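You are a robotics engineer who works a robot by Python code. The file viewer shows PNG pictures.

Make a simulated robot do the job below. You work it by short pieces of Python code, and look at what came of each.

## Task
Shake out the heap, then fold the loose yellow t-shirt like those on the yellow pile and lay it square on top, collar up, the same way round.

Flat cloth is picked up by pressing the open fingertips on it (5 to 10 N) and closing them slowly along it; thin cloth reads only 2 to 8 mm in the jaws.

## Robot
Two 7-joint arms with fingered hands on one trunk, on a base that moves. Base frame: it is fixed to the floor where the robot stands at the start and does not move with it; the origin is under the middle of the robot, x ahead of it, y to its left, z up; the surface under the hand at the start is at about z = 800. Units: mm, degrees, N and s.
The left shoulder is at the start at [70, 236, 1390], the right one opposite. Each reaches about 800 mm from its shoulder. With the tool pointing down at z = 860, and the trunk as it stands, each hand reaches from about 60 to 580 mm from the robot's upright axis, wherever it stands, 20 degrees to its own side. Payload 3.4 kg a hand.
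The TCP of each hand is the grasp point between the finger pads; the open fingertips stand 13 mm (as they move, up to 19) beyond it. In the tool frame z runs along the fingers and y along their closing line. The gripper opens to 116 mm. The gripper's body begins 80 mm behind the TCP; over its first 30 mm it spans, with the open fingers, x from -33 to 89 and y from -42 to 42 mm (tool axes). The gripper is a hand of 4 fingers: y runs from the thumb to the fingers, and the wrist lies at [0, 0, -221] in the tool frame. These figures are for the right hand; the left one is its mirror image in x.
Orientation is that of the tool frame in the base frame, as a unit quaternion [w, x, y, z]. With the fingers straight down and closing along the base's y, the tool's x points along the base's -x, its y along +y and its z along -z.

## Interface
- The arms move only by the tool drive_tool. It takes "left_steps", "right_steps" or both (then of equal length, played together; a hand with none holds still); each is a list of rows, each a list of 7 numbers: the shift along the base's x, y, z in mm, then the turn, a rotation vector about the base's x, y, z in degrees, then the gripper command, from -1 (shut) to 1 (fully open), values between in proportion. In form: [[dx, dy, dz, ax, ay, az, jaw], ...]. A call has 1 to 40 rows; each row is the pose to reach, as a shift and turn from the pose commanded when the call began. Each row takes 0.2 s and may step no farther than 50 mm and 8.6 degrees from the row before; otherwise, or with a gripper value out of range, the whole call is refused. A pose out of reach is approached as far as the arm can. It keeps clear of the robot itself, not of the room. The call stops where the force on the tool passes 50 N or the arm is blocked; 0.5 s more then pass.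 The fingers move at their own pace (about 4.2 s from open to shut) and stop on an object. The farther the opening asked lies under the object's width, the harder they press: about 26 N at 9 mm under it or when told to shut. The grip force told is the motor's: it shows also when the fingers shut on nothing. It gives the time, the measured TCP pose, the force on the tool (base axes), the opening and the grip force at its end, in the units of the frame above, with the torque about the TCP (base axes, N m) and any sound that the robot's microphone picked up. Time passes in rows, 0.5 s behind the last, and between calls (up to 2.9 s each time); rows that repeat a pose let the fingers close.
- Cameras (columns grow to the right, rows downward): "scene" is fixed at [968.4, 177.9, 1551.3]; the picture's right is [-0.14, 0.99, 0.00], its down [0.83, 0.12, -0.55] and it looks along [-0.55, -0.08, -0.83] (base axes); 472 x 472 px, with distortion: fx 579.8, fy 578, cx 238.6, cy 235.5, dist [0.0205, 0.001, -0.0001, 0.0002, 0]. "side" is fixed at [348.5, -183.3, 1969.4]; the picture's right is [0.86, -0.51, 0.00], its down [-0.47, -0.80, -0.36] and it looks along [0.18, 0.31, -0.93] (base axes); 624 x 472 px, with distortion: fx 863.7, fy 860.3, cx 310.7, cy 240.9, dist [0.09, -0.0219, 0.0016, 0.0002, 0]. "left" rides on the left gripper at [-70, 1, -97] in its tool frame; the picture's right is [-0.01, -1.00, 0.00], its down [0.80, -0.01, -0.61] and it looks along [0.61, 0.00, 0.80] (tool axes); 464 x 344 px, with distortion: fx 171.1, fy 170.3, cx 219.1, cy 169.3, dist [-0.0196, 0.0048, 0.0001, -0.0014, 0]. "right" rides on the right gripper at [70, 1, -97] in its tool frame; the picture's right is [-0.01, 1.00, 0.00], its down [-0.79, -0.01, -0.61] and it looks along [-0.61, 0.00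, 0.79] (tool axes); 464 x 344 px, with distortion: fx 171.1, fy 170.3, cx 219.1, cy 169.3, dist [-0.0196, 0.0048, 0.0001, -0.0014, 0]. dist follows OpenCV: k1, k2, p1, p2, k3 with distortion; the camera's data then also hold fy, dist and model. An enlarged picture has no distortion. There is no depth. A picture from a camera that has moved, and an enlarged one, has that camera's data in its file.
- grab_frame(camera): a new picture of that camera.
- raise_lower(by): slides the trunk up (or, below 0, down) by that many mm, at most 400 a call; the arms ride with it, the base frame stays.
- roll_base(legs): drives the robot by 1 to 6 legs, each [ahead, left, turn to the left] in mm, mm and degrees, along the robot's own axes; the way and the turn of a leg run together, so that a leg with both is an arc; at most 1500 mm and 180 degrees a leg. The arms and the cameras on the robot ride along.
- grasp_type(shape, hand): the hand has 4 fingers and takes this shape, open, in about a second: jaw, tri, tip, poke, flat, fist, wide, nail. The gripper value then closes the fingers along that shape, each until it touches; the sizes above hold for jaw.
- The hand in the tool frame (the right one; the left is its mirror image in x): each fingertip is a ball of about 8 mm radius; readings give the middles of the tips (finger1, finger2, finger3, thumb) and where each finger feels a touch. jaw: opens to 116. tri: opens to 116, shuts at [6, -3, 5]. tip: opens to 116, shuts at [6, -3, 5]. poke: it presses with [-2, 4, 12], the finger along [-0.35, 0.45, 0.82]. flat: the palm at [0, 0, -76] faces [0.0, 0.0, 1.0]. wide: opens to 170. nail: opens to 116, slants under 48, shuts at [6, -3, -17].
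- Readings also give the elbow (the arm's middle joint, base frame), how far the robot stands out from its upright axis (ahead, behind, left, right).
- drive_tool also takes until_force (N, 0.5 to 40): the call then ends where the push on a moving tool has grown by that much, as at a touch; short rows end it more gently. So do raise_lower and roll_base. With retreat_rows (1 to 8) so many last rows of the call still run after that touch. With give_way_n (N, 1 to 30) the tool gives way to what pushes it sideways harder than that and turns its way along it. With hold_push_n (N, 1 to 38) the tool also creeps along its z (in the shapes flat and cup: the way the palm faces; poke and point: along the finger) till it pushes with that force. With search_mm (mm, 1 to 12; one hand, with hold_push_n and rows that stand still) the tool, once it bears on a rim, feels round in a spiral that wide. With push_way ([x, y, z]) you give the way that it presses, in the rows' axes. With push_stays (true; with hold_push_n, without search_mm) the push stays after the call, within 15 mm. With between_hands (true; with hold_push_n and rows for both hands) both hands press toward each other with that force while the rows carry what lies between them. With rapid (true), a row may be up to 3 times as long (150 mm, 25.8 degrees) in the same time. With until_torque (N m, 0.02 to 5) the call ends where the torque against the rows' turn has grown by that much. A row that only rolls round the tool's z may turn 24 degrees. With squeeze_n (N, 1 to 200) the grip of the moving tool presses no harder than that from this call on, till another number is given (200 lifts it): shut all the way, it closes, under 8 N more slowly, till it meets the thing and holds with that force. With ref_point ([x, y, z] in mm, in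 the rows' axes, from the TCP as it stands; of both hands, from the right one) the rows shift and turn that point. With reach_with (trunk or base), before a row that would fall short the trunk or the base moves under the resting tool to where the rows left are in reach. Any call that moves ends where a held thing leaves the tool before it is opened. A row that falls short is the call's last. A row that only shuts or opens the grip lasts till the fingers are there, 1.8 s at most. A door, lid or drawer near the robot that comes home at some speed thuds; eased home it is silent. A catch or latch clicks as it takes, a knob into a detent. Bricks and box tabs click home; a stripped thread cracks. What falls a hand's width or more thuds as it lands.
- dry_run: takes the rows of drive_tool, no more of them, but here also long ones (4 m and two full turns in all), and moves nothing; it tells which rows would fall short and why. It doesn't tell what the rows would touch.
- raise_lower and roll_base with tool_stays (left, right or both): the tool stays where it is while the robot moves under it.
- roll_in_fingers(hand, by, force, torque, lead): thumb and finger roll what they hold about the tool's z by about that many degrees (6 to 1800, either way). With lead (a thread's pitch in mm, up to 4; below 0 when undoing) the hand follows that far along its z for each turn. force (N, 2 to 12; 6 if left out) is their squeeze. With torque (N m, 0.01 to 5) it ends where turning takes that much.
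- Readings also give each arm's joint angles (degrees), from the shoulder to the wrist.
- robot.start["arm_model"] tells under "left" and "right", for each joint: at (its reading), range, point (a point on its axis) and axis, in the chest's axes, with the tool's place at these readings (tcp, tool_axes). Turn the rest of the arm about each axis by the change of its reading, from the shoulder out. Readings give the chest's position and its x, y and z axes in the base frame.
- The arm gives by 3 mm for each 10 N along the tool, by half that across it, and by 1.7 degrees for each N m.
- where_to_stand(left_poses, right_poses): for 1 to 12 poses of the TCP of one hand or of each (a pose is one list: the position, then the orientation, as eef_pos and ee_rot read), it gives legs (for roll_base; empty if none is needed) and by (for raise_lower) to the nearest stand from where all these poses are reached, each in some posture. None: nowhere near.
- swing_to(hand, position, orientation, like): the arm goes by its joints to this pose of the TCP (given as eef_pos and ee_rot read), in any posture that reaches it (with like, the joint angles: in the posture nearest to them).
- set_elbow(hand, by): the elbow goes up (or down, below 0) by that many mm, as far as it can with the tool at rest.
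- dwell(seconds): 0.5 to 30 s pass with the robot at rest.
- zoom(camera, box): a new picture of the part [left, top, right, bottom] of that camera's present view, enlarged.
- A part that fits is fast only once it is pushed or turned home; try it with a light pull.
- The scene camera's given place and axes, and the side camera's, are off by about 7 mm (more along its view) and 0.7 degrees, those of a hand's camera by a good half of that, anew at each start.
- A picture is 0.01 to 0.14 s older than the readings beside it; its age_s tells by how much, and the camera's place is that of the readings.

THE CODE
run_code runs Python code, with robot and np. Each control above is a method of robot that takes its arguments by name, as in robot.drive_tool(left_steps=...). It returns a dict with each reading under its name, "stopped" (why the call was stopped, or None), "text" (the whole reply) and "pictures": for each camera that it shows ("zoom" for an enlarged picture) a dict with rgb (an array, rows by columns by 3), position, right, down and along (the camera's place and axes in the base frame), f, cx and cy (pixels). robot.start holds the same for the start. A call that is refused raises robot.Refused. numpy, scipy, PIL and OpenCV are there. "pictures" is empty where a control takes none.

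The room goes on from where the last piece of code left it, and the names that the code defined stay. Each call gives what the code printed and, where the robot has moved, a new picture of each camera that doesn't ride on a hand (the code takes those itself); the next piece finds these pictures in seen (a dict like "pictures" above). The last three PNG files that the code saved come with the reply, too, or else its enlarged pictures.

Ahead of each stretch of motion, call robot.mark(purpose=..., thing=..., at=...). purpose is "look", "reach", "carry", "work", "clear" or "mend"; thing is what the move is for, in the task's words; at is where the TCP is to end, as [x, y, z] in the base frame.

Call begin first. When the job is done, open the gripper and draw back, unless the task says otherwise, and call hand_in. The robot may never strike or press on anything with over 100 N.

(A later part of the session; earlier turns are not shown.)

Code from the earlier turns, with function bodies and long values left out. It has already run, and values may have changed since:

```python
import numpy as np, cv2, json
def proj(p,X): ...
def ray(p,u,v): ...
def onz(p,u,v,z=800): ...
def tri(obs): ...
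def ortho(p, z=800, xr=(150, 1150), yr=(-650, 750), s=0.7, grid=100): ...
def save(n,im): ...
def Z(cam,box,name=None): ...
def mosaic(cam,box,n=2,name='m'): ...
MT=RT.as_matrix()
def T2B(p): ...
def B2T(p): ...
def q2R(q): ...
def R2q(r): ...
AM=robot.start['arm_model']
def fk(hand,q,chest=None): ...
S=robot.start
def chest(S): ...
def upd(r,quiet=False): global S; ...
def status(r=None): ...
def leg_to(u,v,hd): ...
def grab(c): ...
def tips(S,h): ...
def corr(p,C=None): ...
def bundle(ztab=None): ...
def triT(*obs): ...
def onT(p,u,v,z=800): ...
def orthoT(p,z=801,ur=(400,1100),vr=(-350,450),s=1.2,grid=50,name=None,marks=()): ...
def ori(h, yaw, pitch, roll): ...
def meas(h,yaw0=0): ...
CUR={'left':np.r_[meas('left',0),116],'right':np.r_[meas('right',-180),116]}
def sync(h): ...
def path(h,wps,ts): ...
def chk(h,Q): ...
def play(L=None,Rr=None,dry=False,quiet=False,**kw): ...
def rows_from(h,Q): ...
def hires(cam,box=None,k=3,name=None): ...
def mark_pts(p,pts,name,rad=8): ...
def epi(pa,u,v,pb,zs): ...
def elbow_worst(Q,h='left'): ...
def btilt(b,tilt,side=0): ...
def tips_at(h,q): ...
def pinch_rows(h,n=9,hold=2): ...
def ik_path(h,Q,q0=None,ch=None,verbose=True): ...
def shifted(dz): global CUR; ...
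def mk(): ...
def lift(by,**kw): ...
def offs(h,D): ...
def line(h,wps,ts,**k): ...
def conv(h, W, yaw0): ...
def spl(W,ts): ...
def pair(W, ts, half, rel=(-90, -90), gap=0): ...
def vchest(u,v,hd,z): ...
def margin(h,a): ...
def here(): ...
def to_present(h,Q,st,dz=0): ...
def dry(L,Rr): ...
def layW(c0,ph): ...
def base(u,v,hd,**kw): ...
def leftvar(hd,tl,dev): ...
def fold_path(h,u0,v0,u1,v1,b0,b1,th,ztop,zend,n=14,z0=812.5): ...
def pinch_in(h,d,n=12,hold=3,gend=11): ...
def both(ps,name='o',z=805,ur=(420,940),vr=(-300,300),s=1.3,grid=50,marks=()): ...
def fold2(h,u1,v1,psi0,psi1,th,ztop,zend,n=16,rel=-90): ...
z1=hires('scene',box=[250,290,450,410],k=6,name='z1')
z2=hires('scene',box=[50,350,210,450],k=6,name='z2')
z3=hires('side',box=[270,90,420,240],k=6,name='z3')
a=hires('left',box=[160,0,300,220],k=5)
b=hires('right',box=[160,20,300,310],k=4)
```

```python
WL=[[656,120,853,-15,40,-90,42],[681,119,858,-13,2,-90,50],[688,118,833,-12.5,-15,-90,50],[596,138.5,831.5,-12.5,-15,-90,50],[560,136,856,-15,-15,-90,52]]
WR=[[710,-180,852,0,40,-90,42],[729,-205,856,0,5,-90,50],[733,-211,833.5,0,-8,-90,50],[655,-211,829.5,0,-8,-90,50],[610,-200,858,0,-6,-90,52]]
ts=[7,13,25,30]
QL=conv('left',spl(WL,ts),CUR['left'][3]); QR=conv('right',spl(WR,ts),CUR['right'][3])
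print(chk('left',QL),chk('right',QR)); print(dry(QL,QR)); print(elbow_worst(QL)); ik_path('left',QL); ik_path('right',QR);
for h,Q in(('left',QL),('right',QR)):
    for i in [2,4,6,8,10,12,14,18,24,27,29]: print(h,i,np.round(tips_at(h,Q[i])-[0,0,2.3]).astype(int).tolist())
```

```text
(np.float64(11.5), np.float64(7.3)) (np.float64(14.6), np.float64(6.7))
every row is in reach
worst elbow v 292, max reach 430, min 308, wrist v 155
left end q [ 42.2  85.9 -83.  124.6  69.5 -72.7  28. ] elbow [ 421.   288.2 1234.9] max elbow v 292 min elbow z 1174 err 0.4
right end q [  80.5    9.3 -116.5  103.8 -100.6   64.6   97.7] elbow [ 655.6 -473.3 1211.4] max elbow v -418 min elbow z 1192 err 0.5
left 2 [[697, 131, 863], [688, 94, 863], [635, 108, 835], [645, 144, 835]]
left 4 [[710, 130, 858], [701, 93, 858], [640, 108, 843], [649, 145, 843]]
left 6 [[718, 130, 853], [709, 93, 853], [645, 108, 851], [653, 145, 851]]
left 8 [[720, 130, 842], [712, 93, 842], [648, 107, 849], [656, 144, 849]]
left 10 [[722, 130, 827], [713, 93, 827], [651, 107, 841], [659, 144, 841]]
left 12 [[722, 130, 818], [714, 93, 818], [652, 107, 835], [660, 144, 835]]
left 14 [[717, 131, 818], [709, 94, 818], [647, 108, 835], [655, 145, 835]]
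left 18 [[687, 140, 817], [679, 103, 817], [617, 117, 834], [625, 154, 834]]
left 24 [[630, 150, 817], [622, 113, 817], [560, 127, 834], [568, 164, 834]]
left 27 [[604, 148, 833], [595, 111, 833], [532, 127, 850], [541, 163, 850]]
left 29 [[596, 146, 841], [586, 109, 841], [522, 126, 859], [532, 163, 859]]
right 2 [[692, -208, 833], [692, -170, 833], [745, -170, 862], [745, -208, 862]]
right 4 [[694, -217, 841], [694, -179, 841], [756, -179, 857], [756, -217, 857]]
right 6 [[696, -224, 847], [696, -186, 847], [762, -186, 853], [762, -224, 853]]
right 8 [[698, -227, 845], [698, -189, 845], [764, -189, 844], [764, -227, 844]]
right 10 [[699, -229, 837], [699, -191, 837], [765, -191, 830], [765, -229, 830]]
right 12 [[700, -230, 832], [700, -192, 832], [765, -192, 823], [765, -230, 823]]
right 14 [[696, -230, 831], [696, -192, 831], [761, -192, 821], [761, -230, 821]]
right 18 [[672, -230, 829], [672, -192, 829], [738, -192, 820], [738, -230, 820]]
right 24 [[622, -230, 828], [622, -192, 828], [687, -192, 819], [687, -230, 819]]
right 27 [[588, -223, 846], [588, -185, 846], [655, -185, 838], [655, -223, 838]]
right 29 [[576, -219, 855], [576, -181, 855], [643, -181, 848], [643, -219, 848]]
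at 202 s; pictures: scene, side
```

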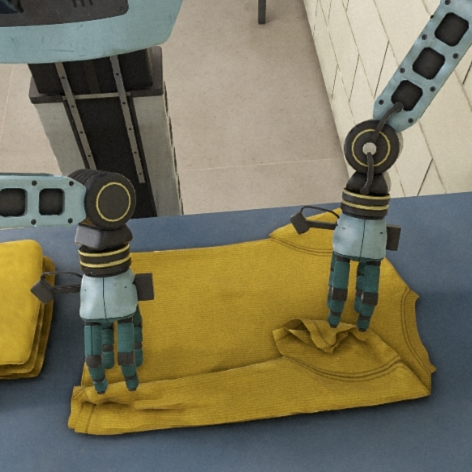

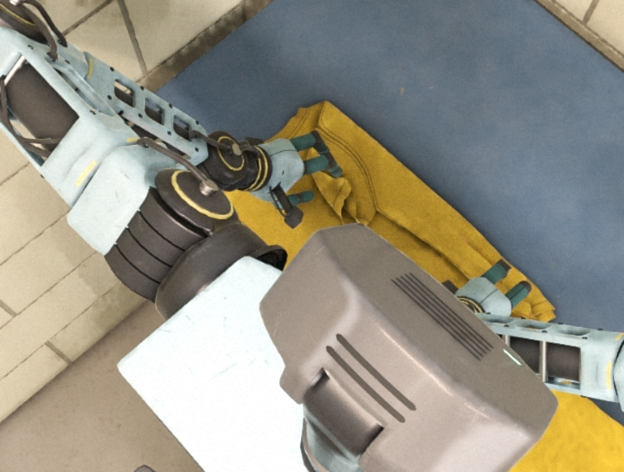

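```python
robot.mark(purpose='work',thing='yellow t-shirt, smooth the far sleeve and hem flap',at=T2B(QL[24,:3]).tolist())
r=play(QL[:19],QR[:19])
hs=hires('scene',box=[40,200,460,460],k=3,name='hs')
a=hires('left',k=2); b=hires('right',k=2)
save('hands',np.hstack([a['rgb'],b['rgb']]))
```

```text
t 206.8 stopped None | base [358.3, -142.9, 13.0] T [ 322.  -218.3 1268.6]
left T [652.6 128.1 829.3] z [-0.25, 0.06, -0.97] y [0.94, -0.21, -0.26] F [0.4, -0.4, -0.8] gap 49.0 gf 0.1 elbowT [ 482.3  262.2 1191. ] q [49.1, 69.5, -83.4, 104.3, 73.5, -76.7, 24.7]
right T [ 705.8 -211.4  827.8] z [-0.14, -0.01, -0.99] y [-0.99, 0.0, 0.14] F [0.8, -0.7, 0.6] gap 48.6 gf 0.1 elbowT [ 652.5 -467.8 1192. ] q [76.1, 8.1, -113.9, 81.0, -92.6, 64.8, 74.9]
   left joints allow a turn about the tool's z of : [190.0, -150.0]
   right joints allow a turn about the tool's z of : [100.0, -240.0]
["left joints allow a turn about the tool's z of: [190.0, -150.0]", "right joints allow a turn about the tool's z of: [100.0, -240.0]"]
at 207 s; pictures: scene, side, hs.png, hands.png
```

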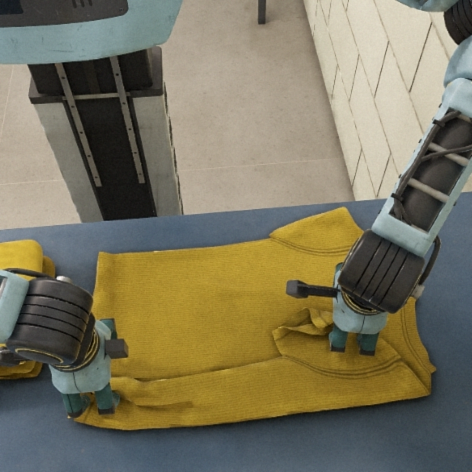

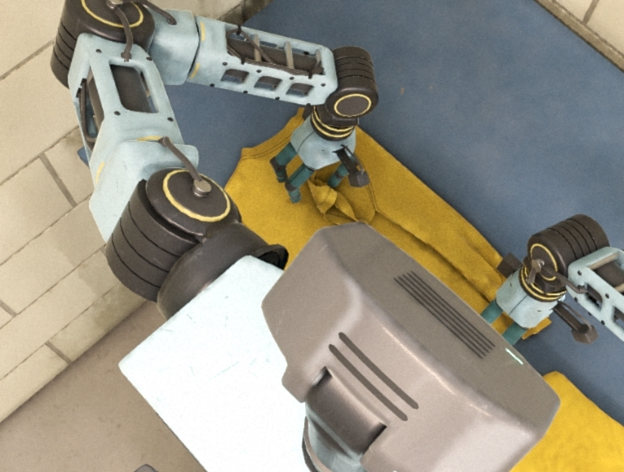

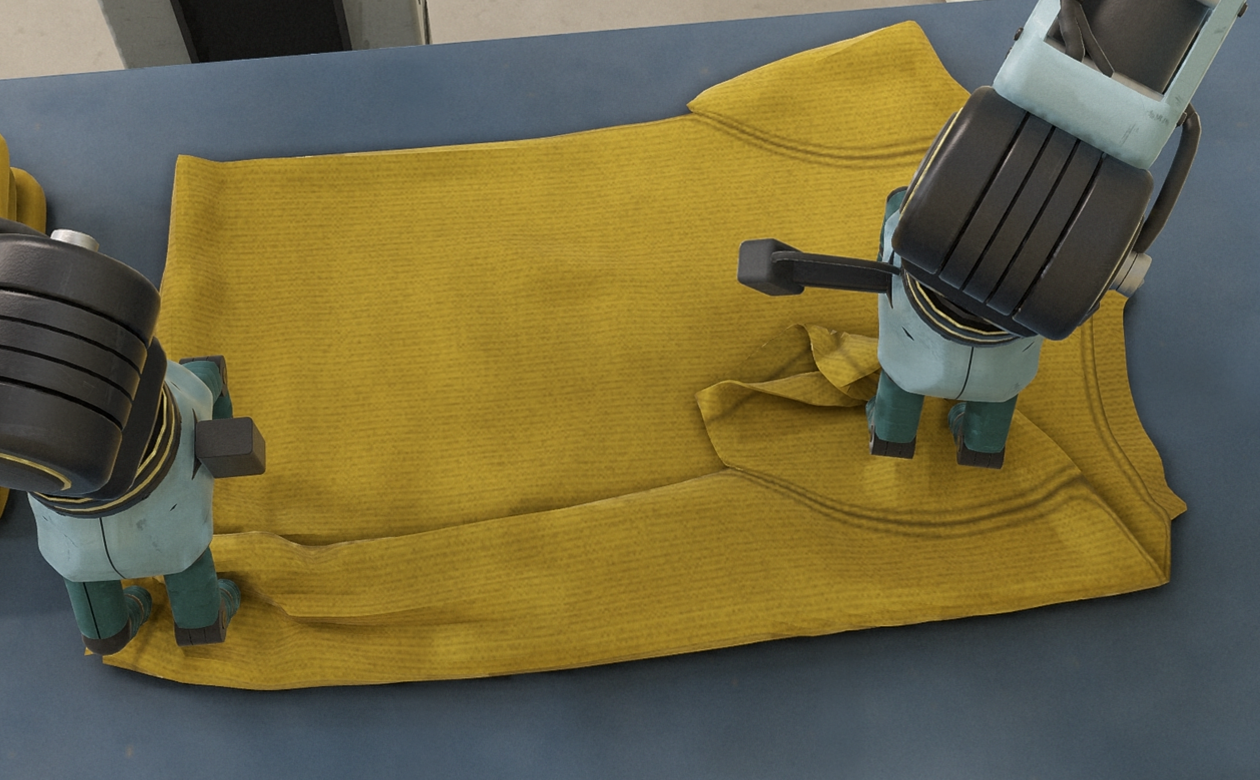

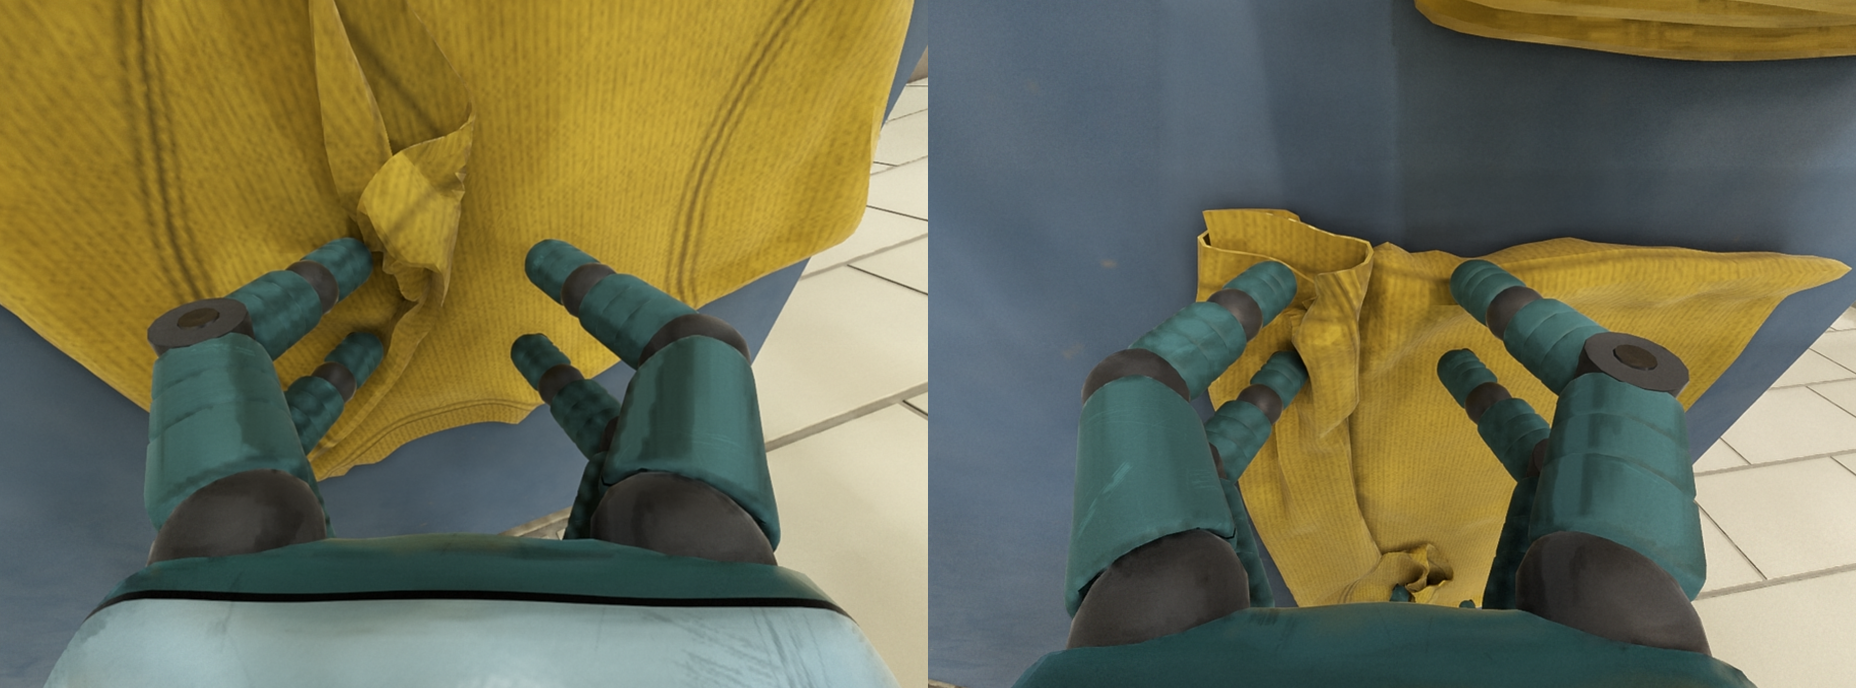

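```python
b=hires('right',box=[110,80,270,260],k=5); save('b',b['rgb'])
z2=hires('scene',box=[50,350,210,450],k=6,name='z2')
orthoT(hs,808,(480,820),(-300,280),2.0,50,name='o');
```

```text
at 207 s; pictures: b.png, z2.png, o.png
```

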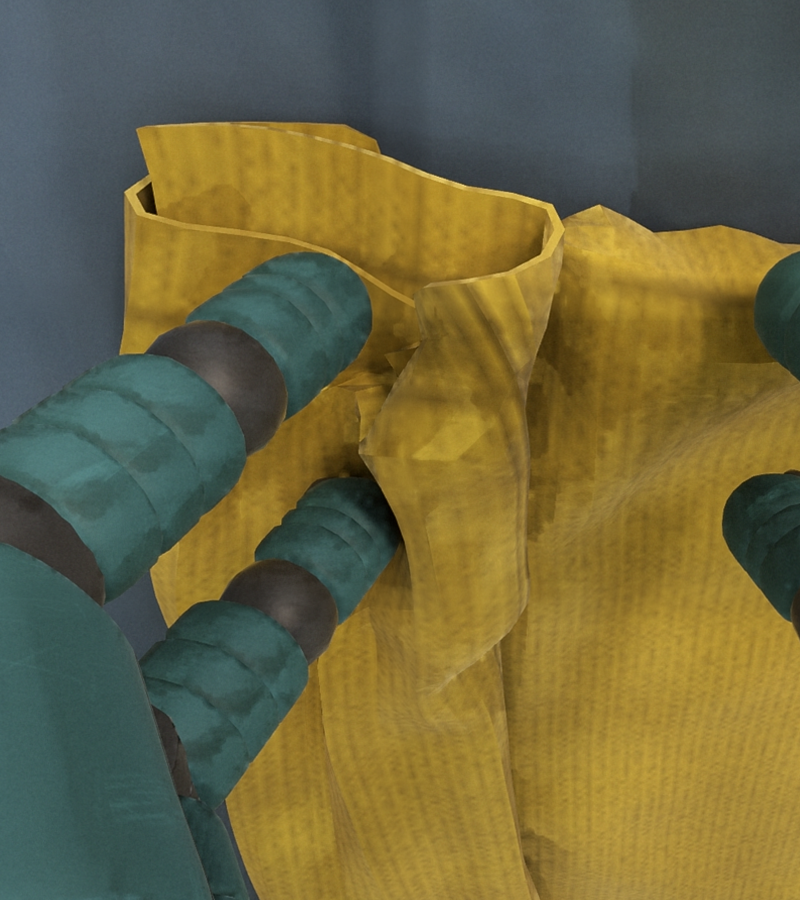

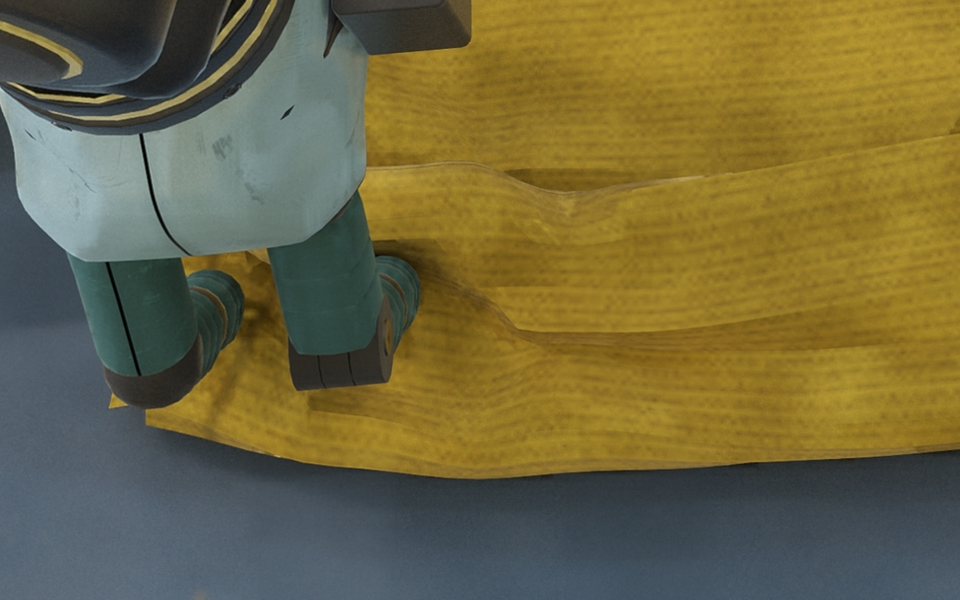

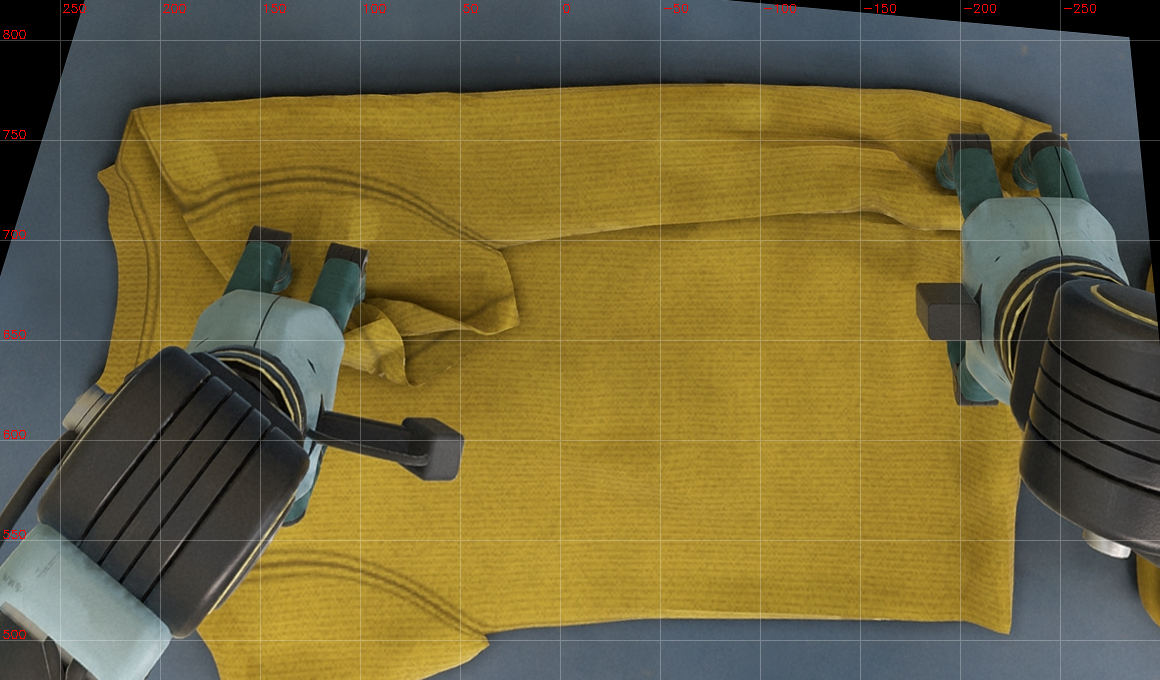

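```python
print(np.round([B2T(t) for t in tips(S,'right')],1))
for nm,p,z in [('seam corner',(418,292),830),('ridge',(362,455),828),('ridge2',(410,580),824),('apex',(560,225),818),('edge',(525,450),818),('edge2',(525,610),816),('fold',(127,195),812),('fold2',(152,570),810)]:
    print(nm,onT(b,*p,z),onT(b,*p,z-6))
print(triT((z2,147,425),(b,127,195)),triT((z2,250,252),(b,362,455)),triT((z2,480,165),(b,525,610)))
```

```text
[[ 672.5 -230.4  827.9]
 [ 673.  -193.3  826.7]
 [ 737.2 -192.1  818.3]
 [ 737.1 -230.4  818.3]]
seam corner [ 723.4 -233.5  830. ] [ 723.6 -230.5  824. ]
ridge [ 733.5 -208.8  828. ] [ 734.3 -204.3  822. ]
ridge2 [ 730.  -179.9  824. ] [ 730.6 -173.9  818. ]
apex [ 704.6 -235.6  818. ] [ 703.7 -233.   812. ]
edge [ 710.2 -199.4  818. ] [ 709.6 -194.8  812. ]
edge2 [ 711. -161.  816.] [ 710.5 -154.3  810. ]
fold [ 758.7 -240.8  812. ] [ 760.8 -238.6  806. ]
fold2 [ 774.6 -174.8  810. ] [ 777.5 -169.2  804. ]
(array([ 758.7, -242.5,  814.3]), array([1.2, 1.2])) (array([ 732.4, -217.4,  839.1]), array([0.6, 0.6])) (array([ 712.5, -171.9,  825.5]), array([0.8, 0.8]))
at 207 s; pictures: none, as the robot has not moved
```

```python
c=CUR['left']; print(c,CUR['right'])
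WL=[[c[0],c[1],c[2],-12.5,-15,-90,50],[592,140,831,-12.5,-15,-90,50],[556,136,858,-15,-15,-90,52]]
QL=conv('left',spl(WL,[9,14]),CUR['left'][3])
c=CUR['right']
WR=[[c[0],c[1],c[2],0,-8,-90,50],[716,-211,842,0,-7,-90,46],[726,-210,859,0,-3,-90,32],[732,-210,858,0,0,-90,16]]
QR=conv('right',spl(WR,[4,9,14]),CUR['right'][3])
print(chk('left',QL),chk('right',QR)); print(dry(QL,QR))
r=play(QL,QR)
hs=hires('scene',box=[40,200,460,460],k=3,name='hs')
a=hires('left',k=2); b=hires('right',k=2)
save('hands',np.hstack([a['rgb'],b['rgb']]))
```

```text
[ 653.1  128.2  831.8 -102.9  -14.6    3.3   50. ] [ 705.6 -211.   830.5  -90.    -8.     0.    50. ]
(np.float64(12.1), np.float64(0.7)) (np.float64(5.1), np.float64(0.9))
every row is in reach
t 211.2 stopped None | base [358.3, -142.9, 13.0] T [ 321.5 -218.2 1268.6]
left T [556.4 136.  855.2] z [-0.25, 0.07, -0.97] y [0.93, -0.25, -0.26] F [0.3, -0.2, -1.4] gap 51.5 gf 0.0 elbowT [ 419.5  288.  1239. ] q [43.2, 87.0, -85.1, 126.0, 68.5, -71.8, 28.8]
right T [ 732.1 -210.5  856. ] z [-0.0, -0.01, -1.0] y [-1.0, 0.0, 0.0] F [-0.2, -0.7, -0.1] gap 16.8 gf 0.1 elbowT [ 658.4 -473.2 1215. ] q [81.1, 9.2, -114.2, 86.1, -98.1, 64.5, 80.9]
   left joints allow a turn about the tool's z of : [200.0, -140.0]
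   right joints allow a turn about the tool's z of : [90.0, -250.0]
["left joints allow a turn about the tool's z of: [200.0, -140.0]", "right joints allow a turn about the tool's z of: [90.0, -250.0]"]
at 211 s; pictures: scene, side, hs.png, hands.png
```

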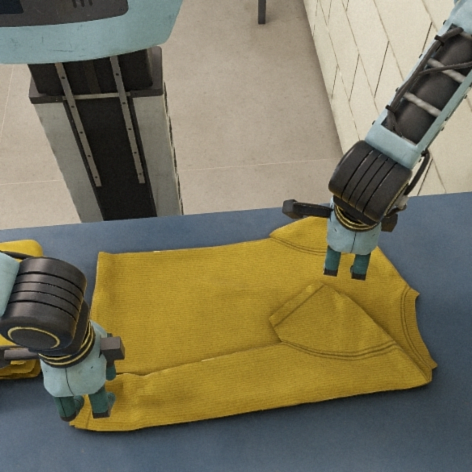

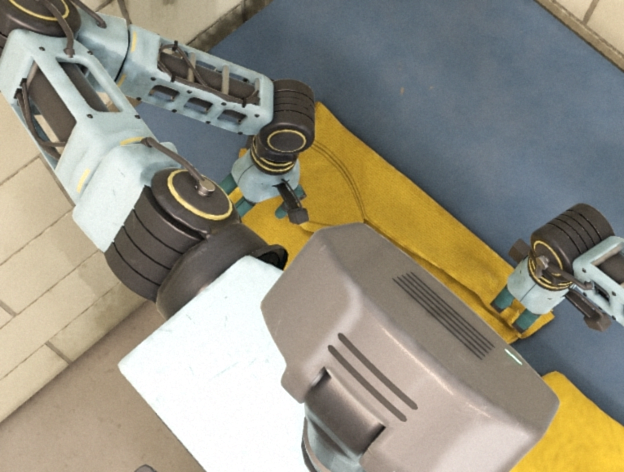

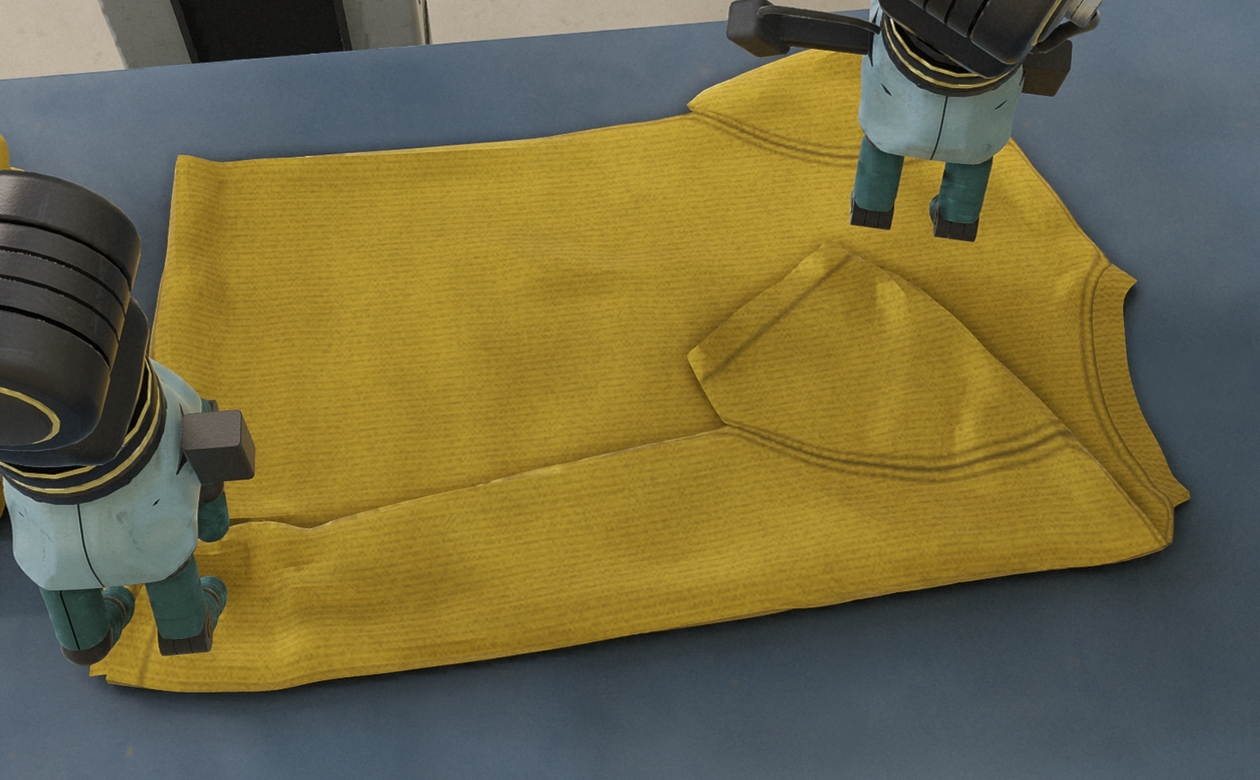

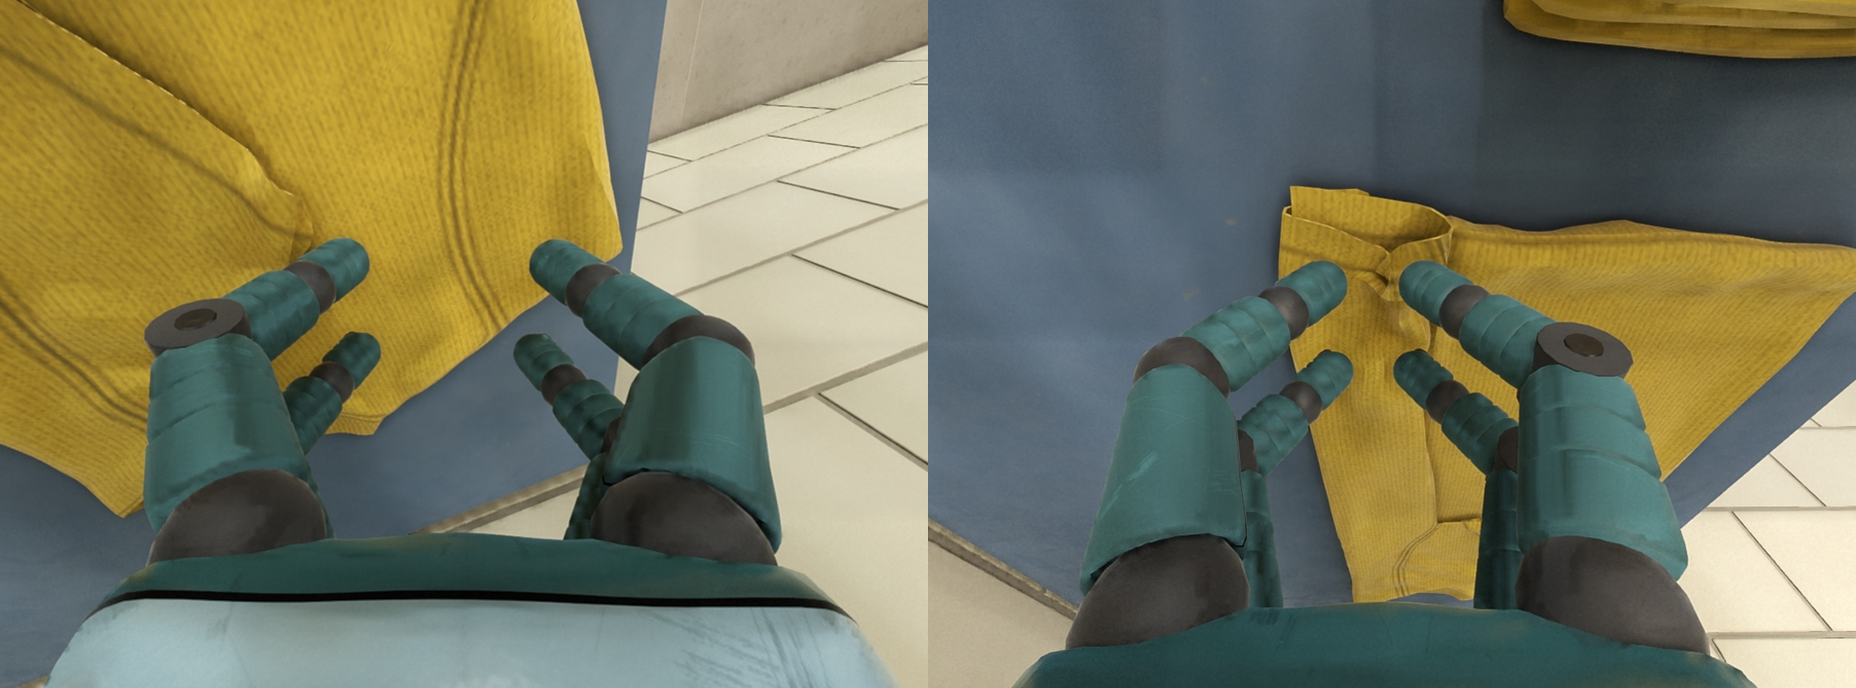

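```python
hd=hires('side',k=3)
both([hs,hd],'o',z=808,ur=(430,820),vr=(-290,270),s=1.7)
b=hires('right',box=[140,70,300,250],k=5); save('b',b['rgb'])
def edge_u(p,vs,z=807,ur=(700,830),far=True):
    out=[]
    for v in vs:
        us=np.arange(ur[0],ur[1],0.5); X=np.c_[us,np.full(len(us),v),np.full(len(us),z)]@MT.T
        uv=proj(corr(p),X).astype(np.float32); c=cv2.remap(p['rgb'],uv[None,:,0],uv[None,:,1],cv2.INTER_LINEAR)[0].astype(int)
        y=(c[:,0]-c[:,2]>45)&(c[:,1]-c[:,2]>30)
        i=np.where(y)[0]
        out.append(round(us[i.max() if far else i.min()],1) if len(i) else None)
    return out
vs=[200,170,130,90,50,0,-50,-100,-150,-200,-230]
print(vs); print(edge_u(hs,vs)); print(edge_u(hd,vs)); print(edge_u(hs,vs,803,(430,600),False))
```

```text
[200, 170, 130, 90, 50, 0, -50, -100, -150, -200, -230]
[np.float64(753.5), np.float64(754.5), np.float64(756.5), np.float64(759.0), np.float64(761.5), np.float64(765.0), np.float64(768.5), np.float64(771.5), np.float64(773.0), np.float64(773.5), np.float64(768.5)]
[np.float64(759.0), np.float64(756.5), np.float64(759.0), np.float64(762.0), np.float64(765.5), np.float64(769.0), np.float64(771.0), np.float64(774.0), np.float64(776.0), np.float64(796.5), np.float64(819.0)]
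[np.float64(494.0), np.float64(484.0), np.float64(471.5), np.float64(470.0), np.float64(485.0), np.float64(503.5), np.float64(508.0), np.float64(508.0), np.float64(507.5), np.float64(506.5), np.float64(567.0)]
at 211 s; pictures: o.png, b.png
```

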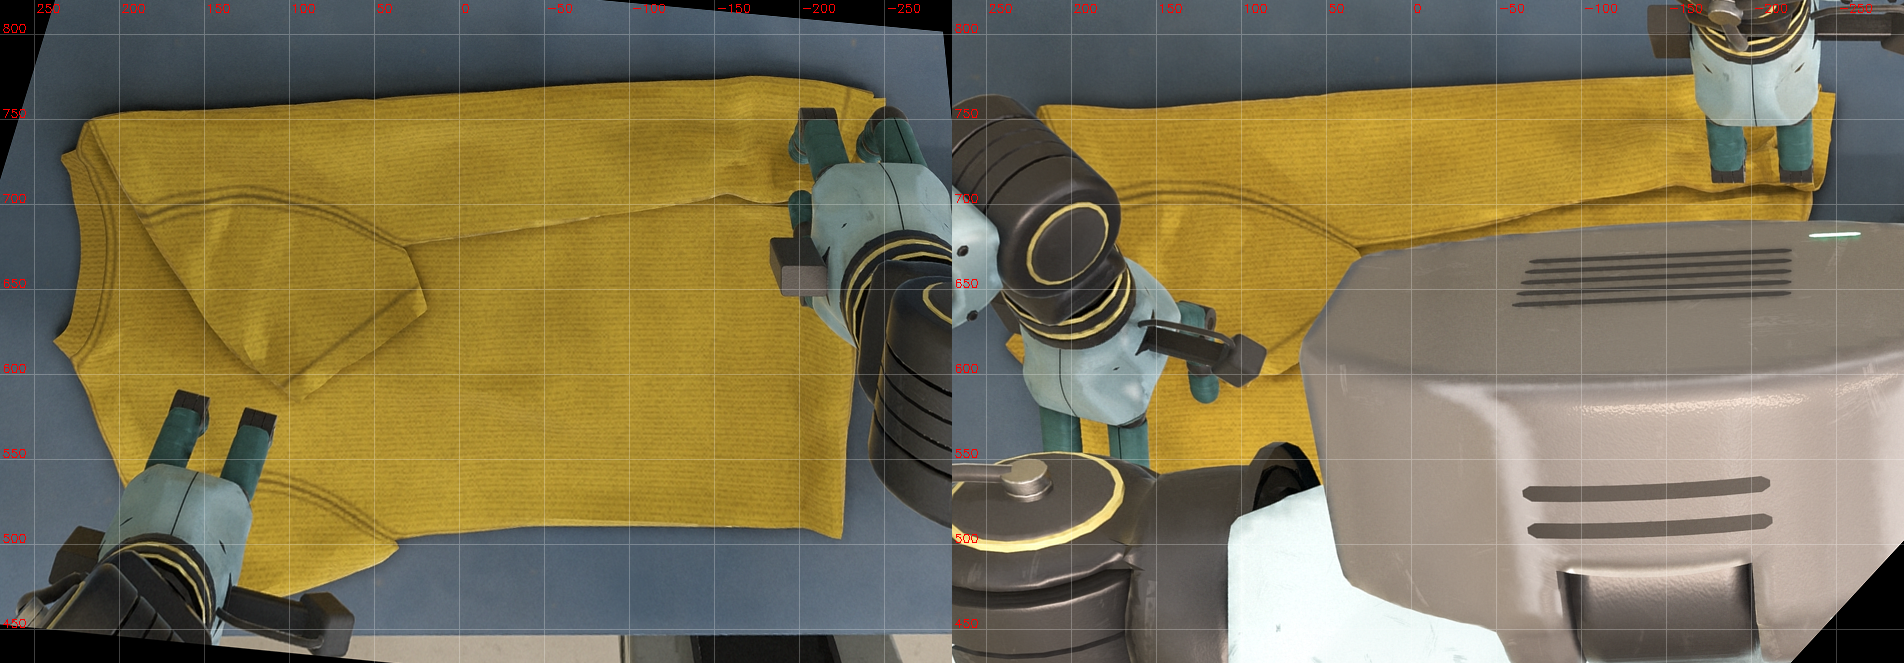

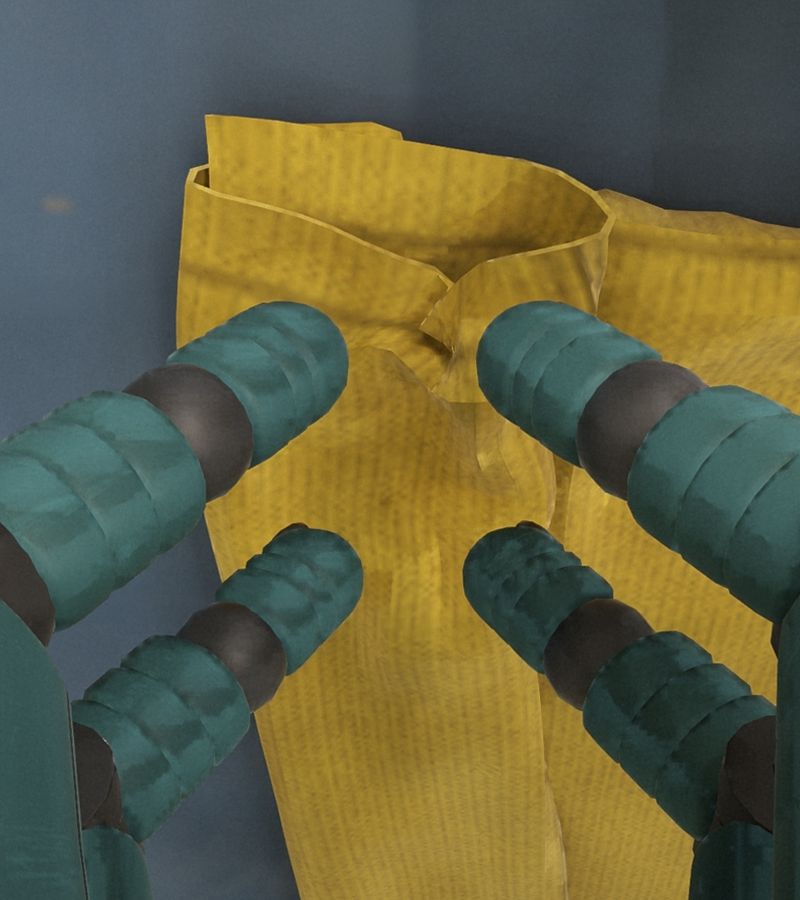

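```python
c=CUR['left']
WL=[[c[0],c[1],c[2],-15,-15,-90,52],[650,128,852,-8,-15,-90,52],[670,126,831.3,-5,-15,-90,52],[695,125,831.3,-5,-15,-90,52]]
QL=conv('left',spl(WL,[7,13,21]),CUR['left'][3])
c=CUR['right']
WR=[[c[0],c[1],c[2],0,0,-90,16],[731,-210,845,0,0,-90,16],[731,-210,822.3,0,0,-90,16],[728,-210,822.3,0,0,-90,44]]
QR=conv('right',spl(WR,[6,13,21]),CUR['right'][3])
print(chk('left',QL),chk('right',QR)); print(dry(QL,QR)); print(np.round(tips_at('left',QL[12])),np.round(tips_at('left',QL[-1])))
robot.mark(purpose='work',thing='yellow t-shirt, straighten the far fold',at=T2B(QL[-1,:3]).tolist())
r=play(QL,QR)
hs=hires('scene',box=[40,200,460,460],k=3,name='hs')
a=hires('left',k=2); b=hires('right',k=2)
save('hands',np.hstack([a['rgb'],b['rgb']]))
print(vs); print(np.array(edge_u(hs,vs))); print(np.array(edge_u(hs,vs,803,(430,600),False)))
for h in ('left','right'): print(np.round([B2T(t) for t in tips(S,h)],1).tolist())
```

```text
(np.float64(18.8), np.float64(1.3)) (np.float64(4.3), np.float64(0.0))
every row is in reach
[[703. 142. 819.]
 [700. 104. 819.]
 [635. 110. 836.]
 [638. 148. 836.]] [[728. 141. 819.]
 [725. 103. 819.]
 [660. 109. 836.]
 [663. 147. 836.]]
t 215.5 stopped None | base [358.3, -142.9, 13.0] T [ 322.1 -218.4 1269.2]
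left T [694.9 125.2 828.5] z [-0.26, 0.02, -0.97] y [0.96, -0.09, -0.26] F [-0.1, -0.3, -0.5] gap 51.5 gf 0.0 elbowT [ 507.6  247.1 1180. ] q [51.9, 63.0, -82.3, 93.7, 77.3, -78.3, 26.4]
right T [ 727.7 -210.3  819.9] z [-0.0, -0.01, -1.0] y [-1.0, 0.0, 0.0] F [0.0, -0.3, -0.3] gap 43.9 gf 0.0 elbowT [ 653.4 -463.9 1194. ] q [76.8, 7.2, -116.3, 81.8, -100.7, 61.4, 80.6]
   left joints allow a turn about the tool's z of : [200.0, -140.0]
   right joints allow a turn about the tool's z of : [90.0, -250.0]
["left joints allow a turn about the tool's z of: [200.0, -140.0]", "right joints allow a turn about the tool's z of: [90.0, -250.0]"]
[200, 170, 130, 90, 50, 0, -50, -100, -150, -200, -230]
[759.5 760.5 761.5 764.  766.  768.5 771.  773.5 776.  779.  777. ]
[533.5 471.5 460.  470.  485.  503.5 508.  508.  507.5 506.5 567. ]
[[724.5, 103.1, 815.5], [728.3, 141.1, 814.9], [662.5, 146.6, 832.5], [659.3, 109.7, 832.6]]
[[697.4, -229.9, 816.4], [697.3, -191.4, 816.5], [758.7, -191.3, 815.8], [757.1, -229.0, 815.8]]
at 216 s; pictures: scene, side, hs.png, hands.png
```

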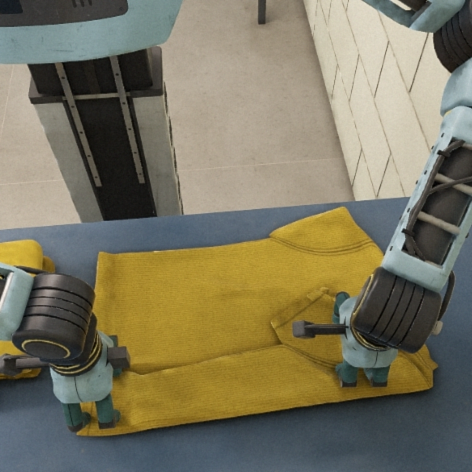

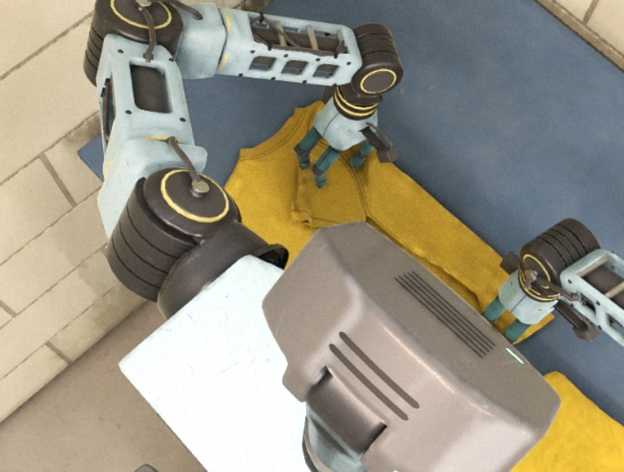

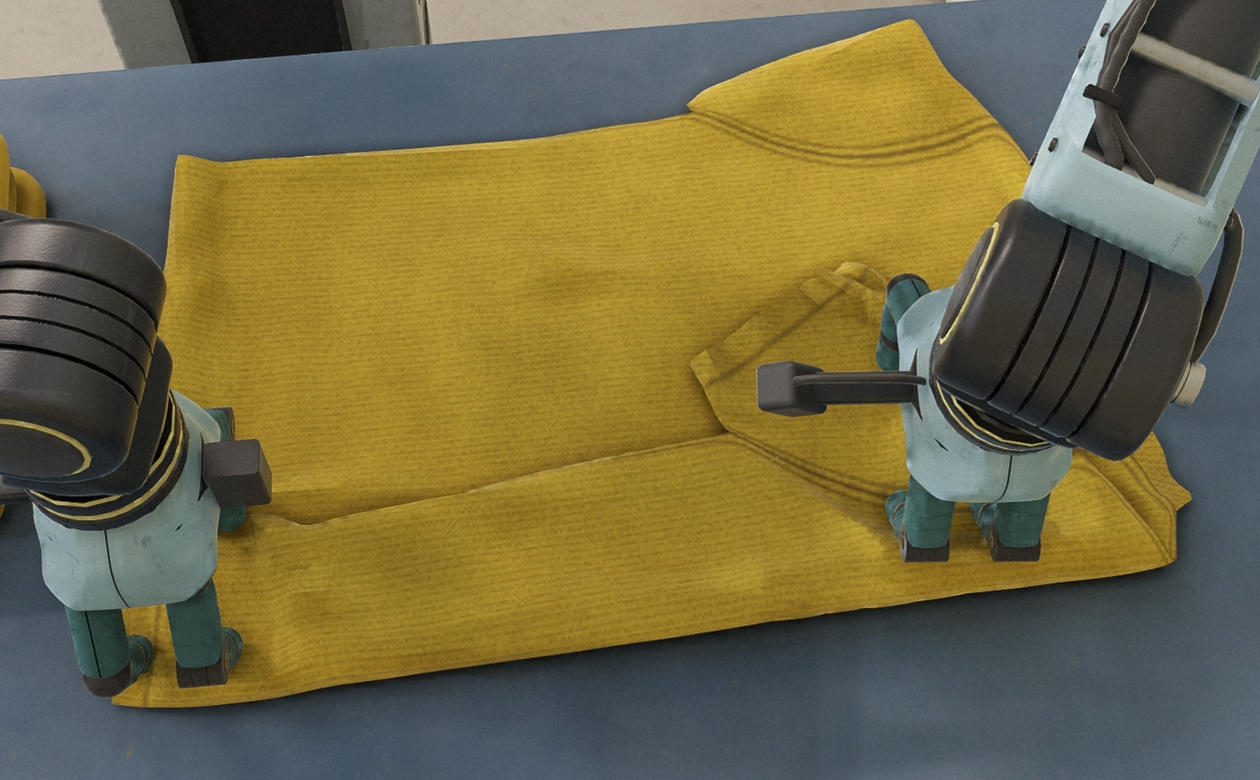

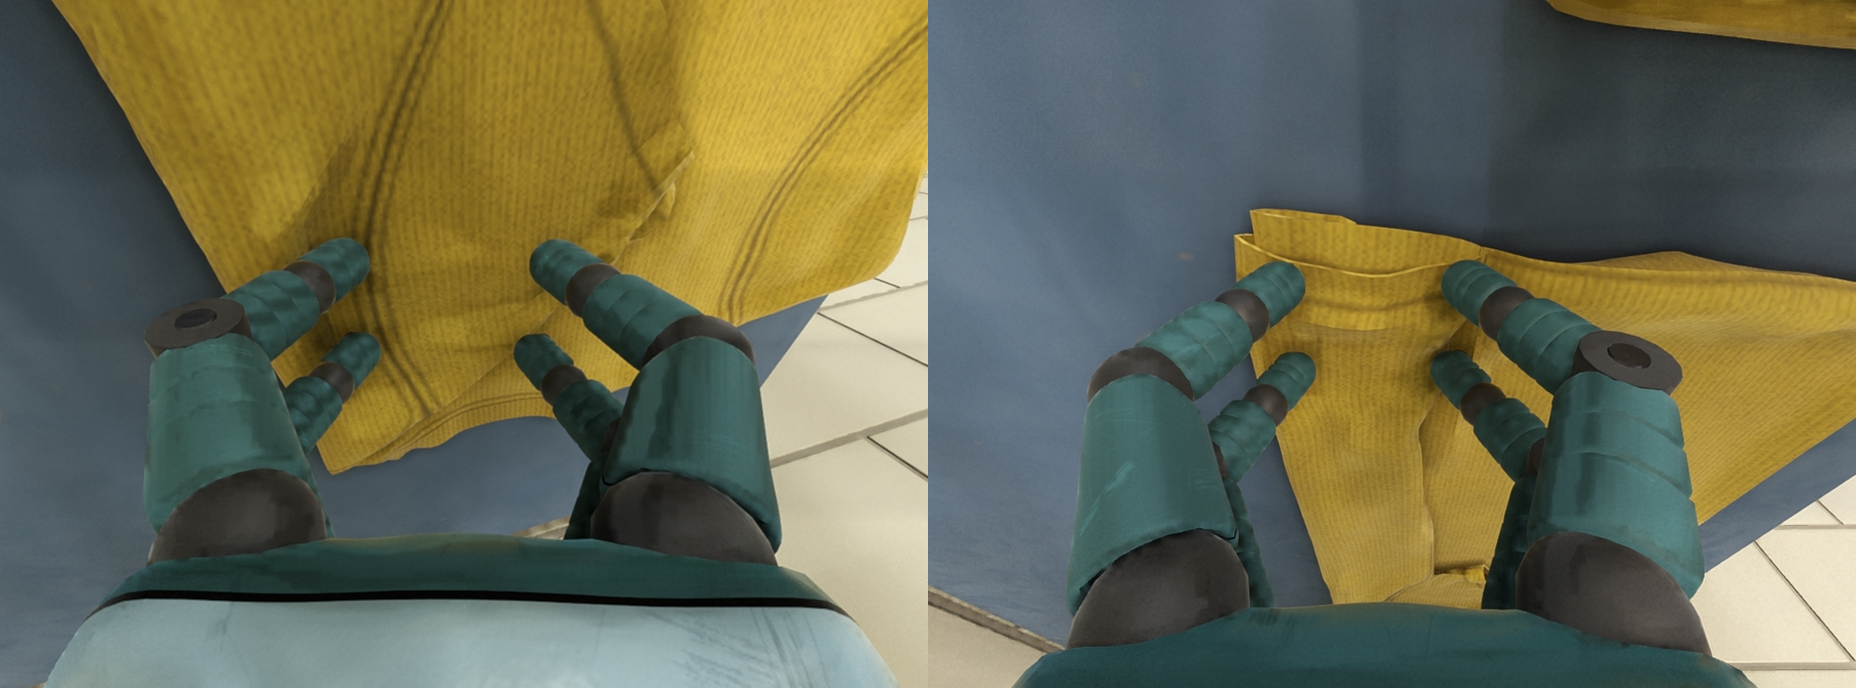

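```python
c=CUR['left']
WL=[[c[0],c[1],c[2],-5,-15,-90,52],[712,124,830.5,-5,-15,-90,52],[710,124,850,-3,-15,-90,52],[600,126,860,8,-15,-90,52],[494,127,842,17,-9,-90,52]]
QL=conv('left',spl(WL,[5,9,16,25]),CUR['left'][3])
c=CUR['right']
WR=[[c[0],c[1],c[2],0,0,-90,44],[728,-210,832,0,0,-90,44],[722,-209,850,0,0,-90,46],[630,-198,858,0,0,-90,50],[531,-186,842,0,0,-90,52]]
QR=conv('right',spl(WR,[5,9,16,25]),CUR['right'][3])
print(chk('left',QL),chk('right',QR)); print(dry(QL,QR)); print(elbow_worst(QL)); oL=ik_path('left',QL); oR=ik_path('right',QR)
sv={h:CUR[h].copy() for h in CUR}
pl=conv('left',[[505,131,815,17,0,-90,0]],-73)[0]; pr=np.array([550,-186,815,-90,0,0,0.])
CUR['left']=pl; CUR['right']=pr
FL=fold2('left',645,135,17,-14,-40,885,831); FR=fold2('right',622,-184,0,2,-40,852,829)
CUR.update(sv)
print(dry(np.vstack([QL[[8,15,24]],pl,FL]),np.vstack([QR[[8,15,24]],pr,FR]))); print(elbow_worst(FL))
o=ik_path('left',np.vstack([pl,FL]),oL[-1,:7]); print(o[::3,:7].round()); o=ik_path('right',np.vstack([pr,FR]),oR[-1,:7]); print(o[::3,:7].round())
print(AM['left']['range'])
pp=conv('left',[[486,125,813,17,0,-90,52]],-73)[0]
mark_pts(hs,[list(t[:2])+[803] for t in np.vstack([tips_at('left',pp),tips_at('right',np.array([531,-186,813,-90,0,0,52.]))])],'m')
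```

```text
(np.float64(20.7), np.float64(1.9)) (np.float64(16.8), np.float64(0.0))
every row is in reach
worst elbow v 292, max reach 454, min 278, wrist v 138
left end q [ 37.2  98.5 -93.3 134.4  59.5 -51.8  62. ] elbow [ 378.8  291.6 1277.6] max elbow v 292 min elbow z 1175 err 0.3
right end q [  75.9    1.4 -121.1  112.9 -117.    68.2  120.8] elbow [ 650.8 -437.  1188.3] max elbow v -437 min elbow z 1188 err 0.4
every row is in reach
worst elbow v 292, max reach 485, min 281, wrist v 139
left end q [  51.7   51.   -83.9   78.    80.9 -100.8   14.9] elbow [ 542.2  211.5 1150.9] max elbow v 292 min elbow z 1151 err 0.2
[[  35.   96.  -98.  133.   40.  -45.   76.]
 [  37.   97.  -94.  134.   52.  -49.   66.]
 [  43.   95.  -85.  130.   74.  -65.   47.]
 [  49.   79.  -80.  114.   83.  -86.   33.]
 [  51.   61.  -81.   93.   82.  -97.   22.]
 [  52.   52.  -84.   79.   81. -101.   15.]]
right end q [  63.7   -3.4 -107.1   54.7  -69.1   84.8   53.4] elbow [ 628.2 -411.4 1141.7] max elbow v -411 min elbow z 1142 err 0.3
[[  74.    1. -123.  107. -118.   65.  117.]
 [  75.    3. -121.  106. -112.   64.  111.]
 [  76.    6. -116.  101.  -97.   65.   97.]
 [  73.    6. -111.   88.  -82.   71.   78.]
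 [  68.    2. -108.   69.  -73.   79.   63.]
 [  64.   -3. -107.   56.  -69.   84.   54.]]
[[-66.0, 170.0], [-23.0, 147.0], [-147.0, 147.0], [2.0, 144.0], [-164.0, 164.0], [-115.0, 115.0], [-172.0, 172.0]]
at 216 s; pictures: scene, side, m.png
```

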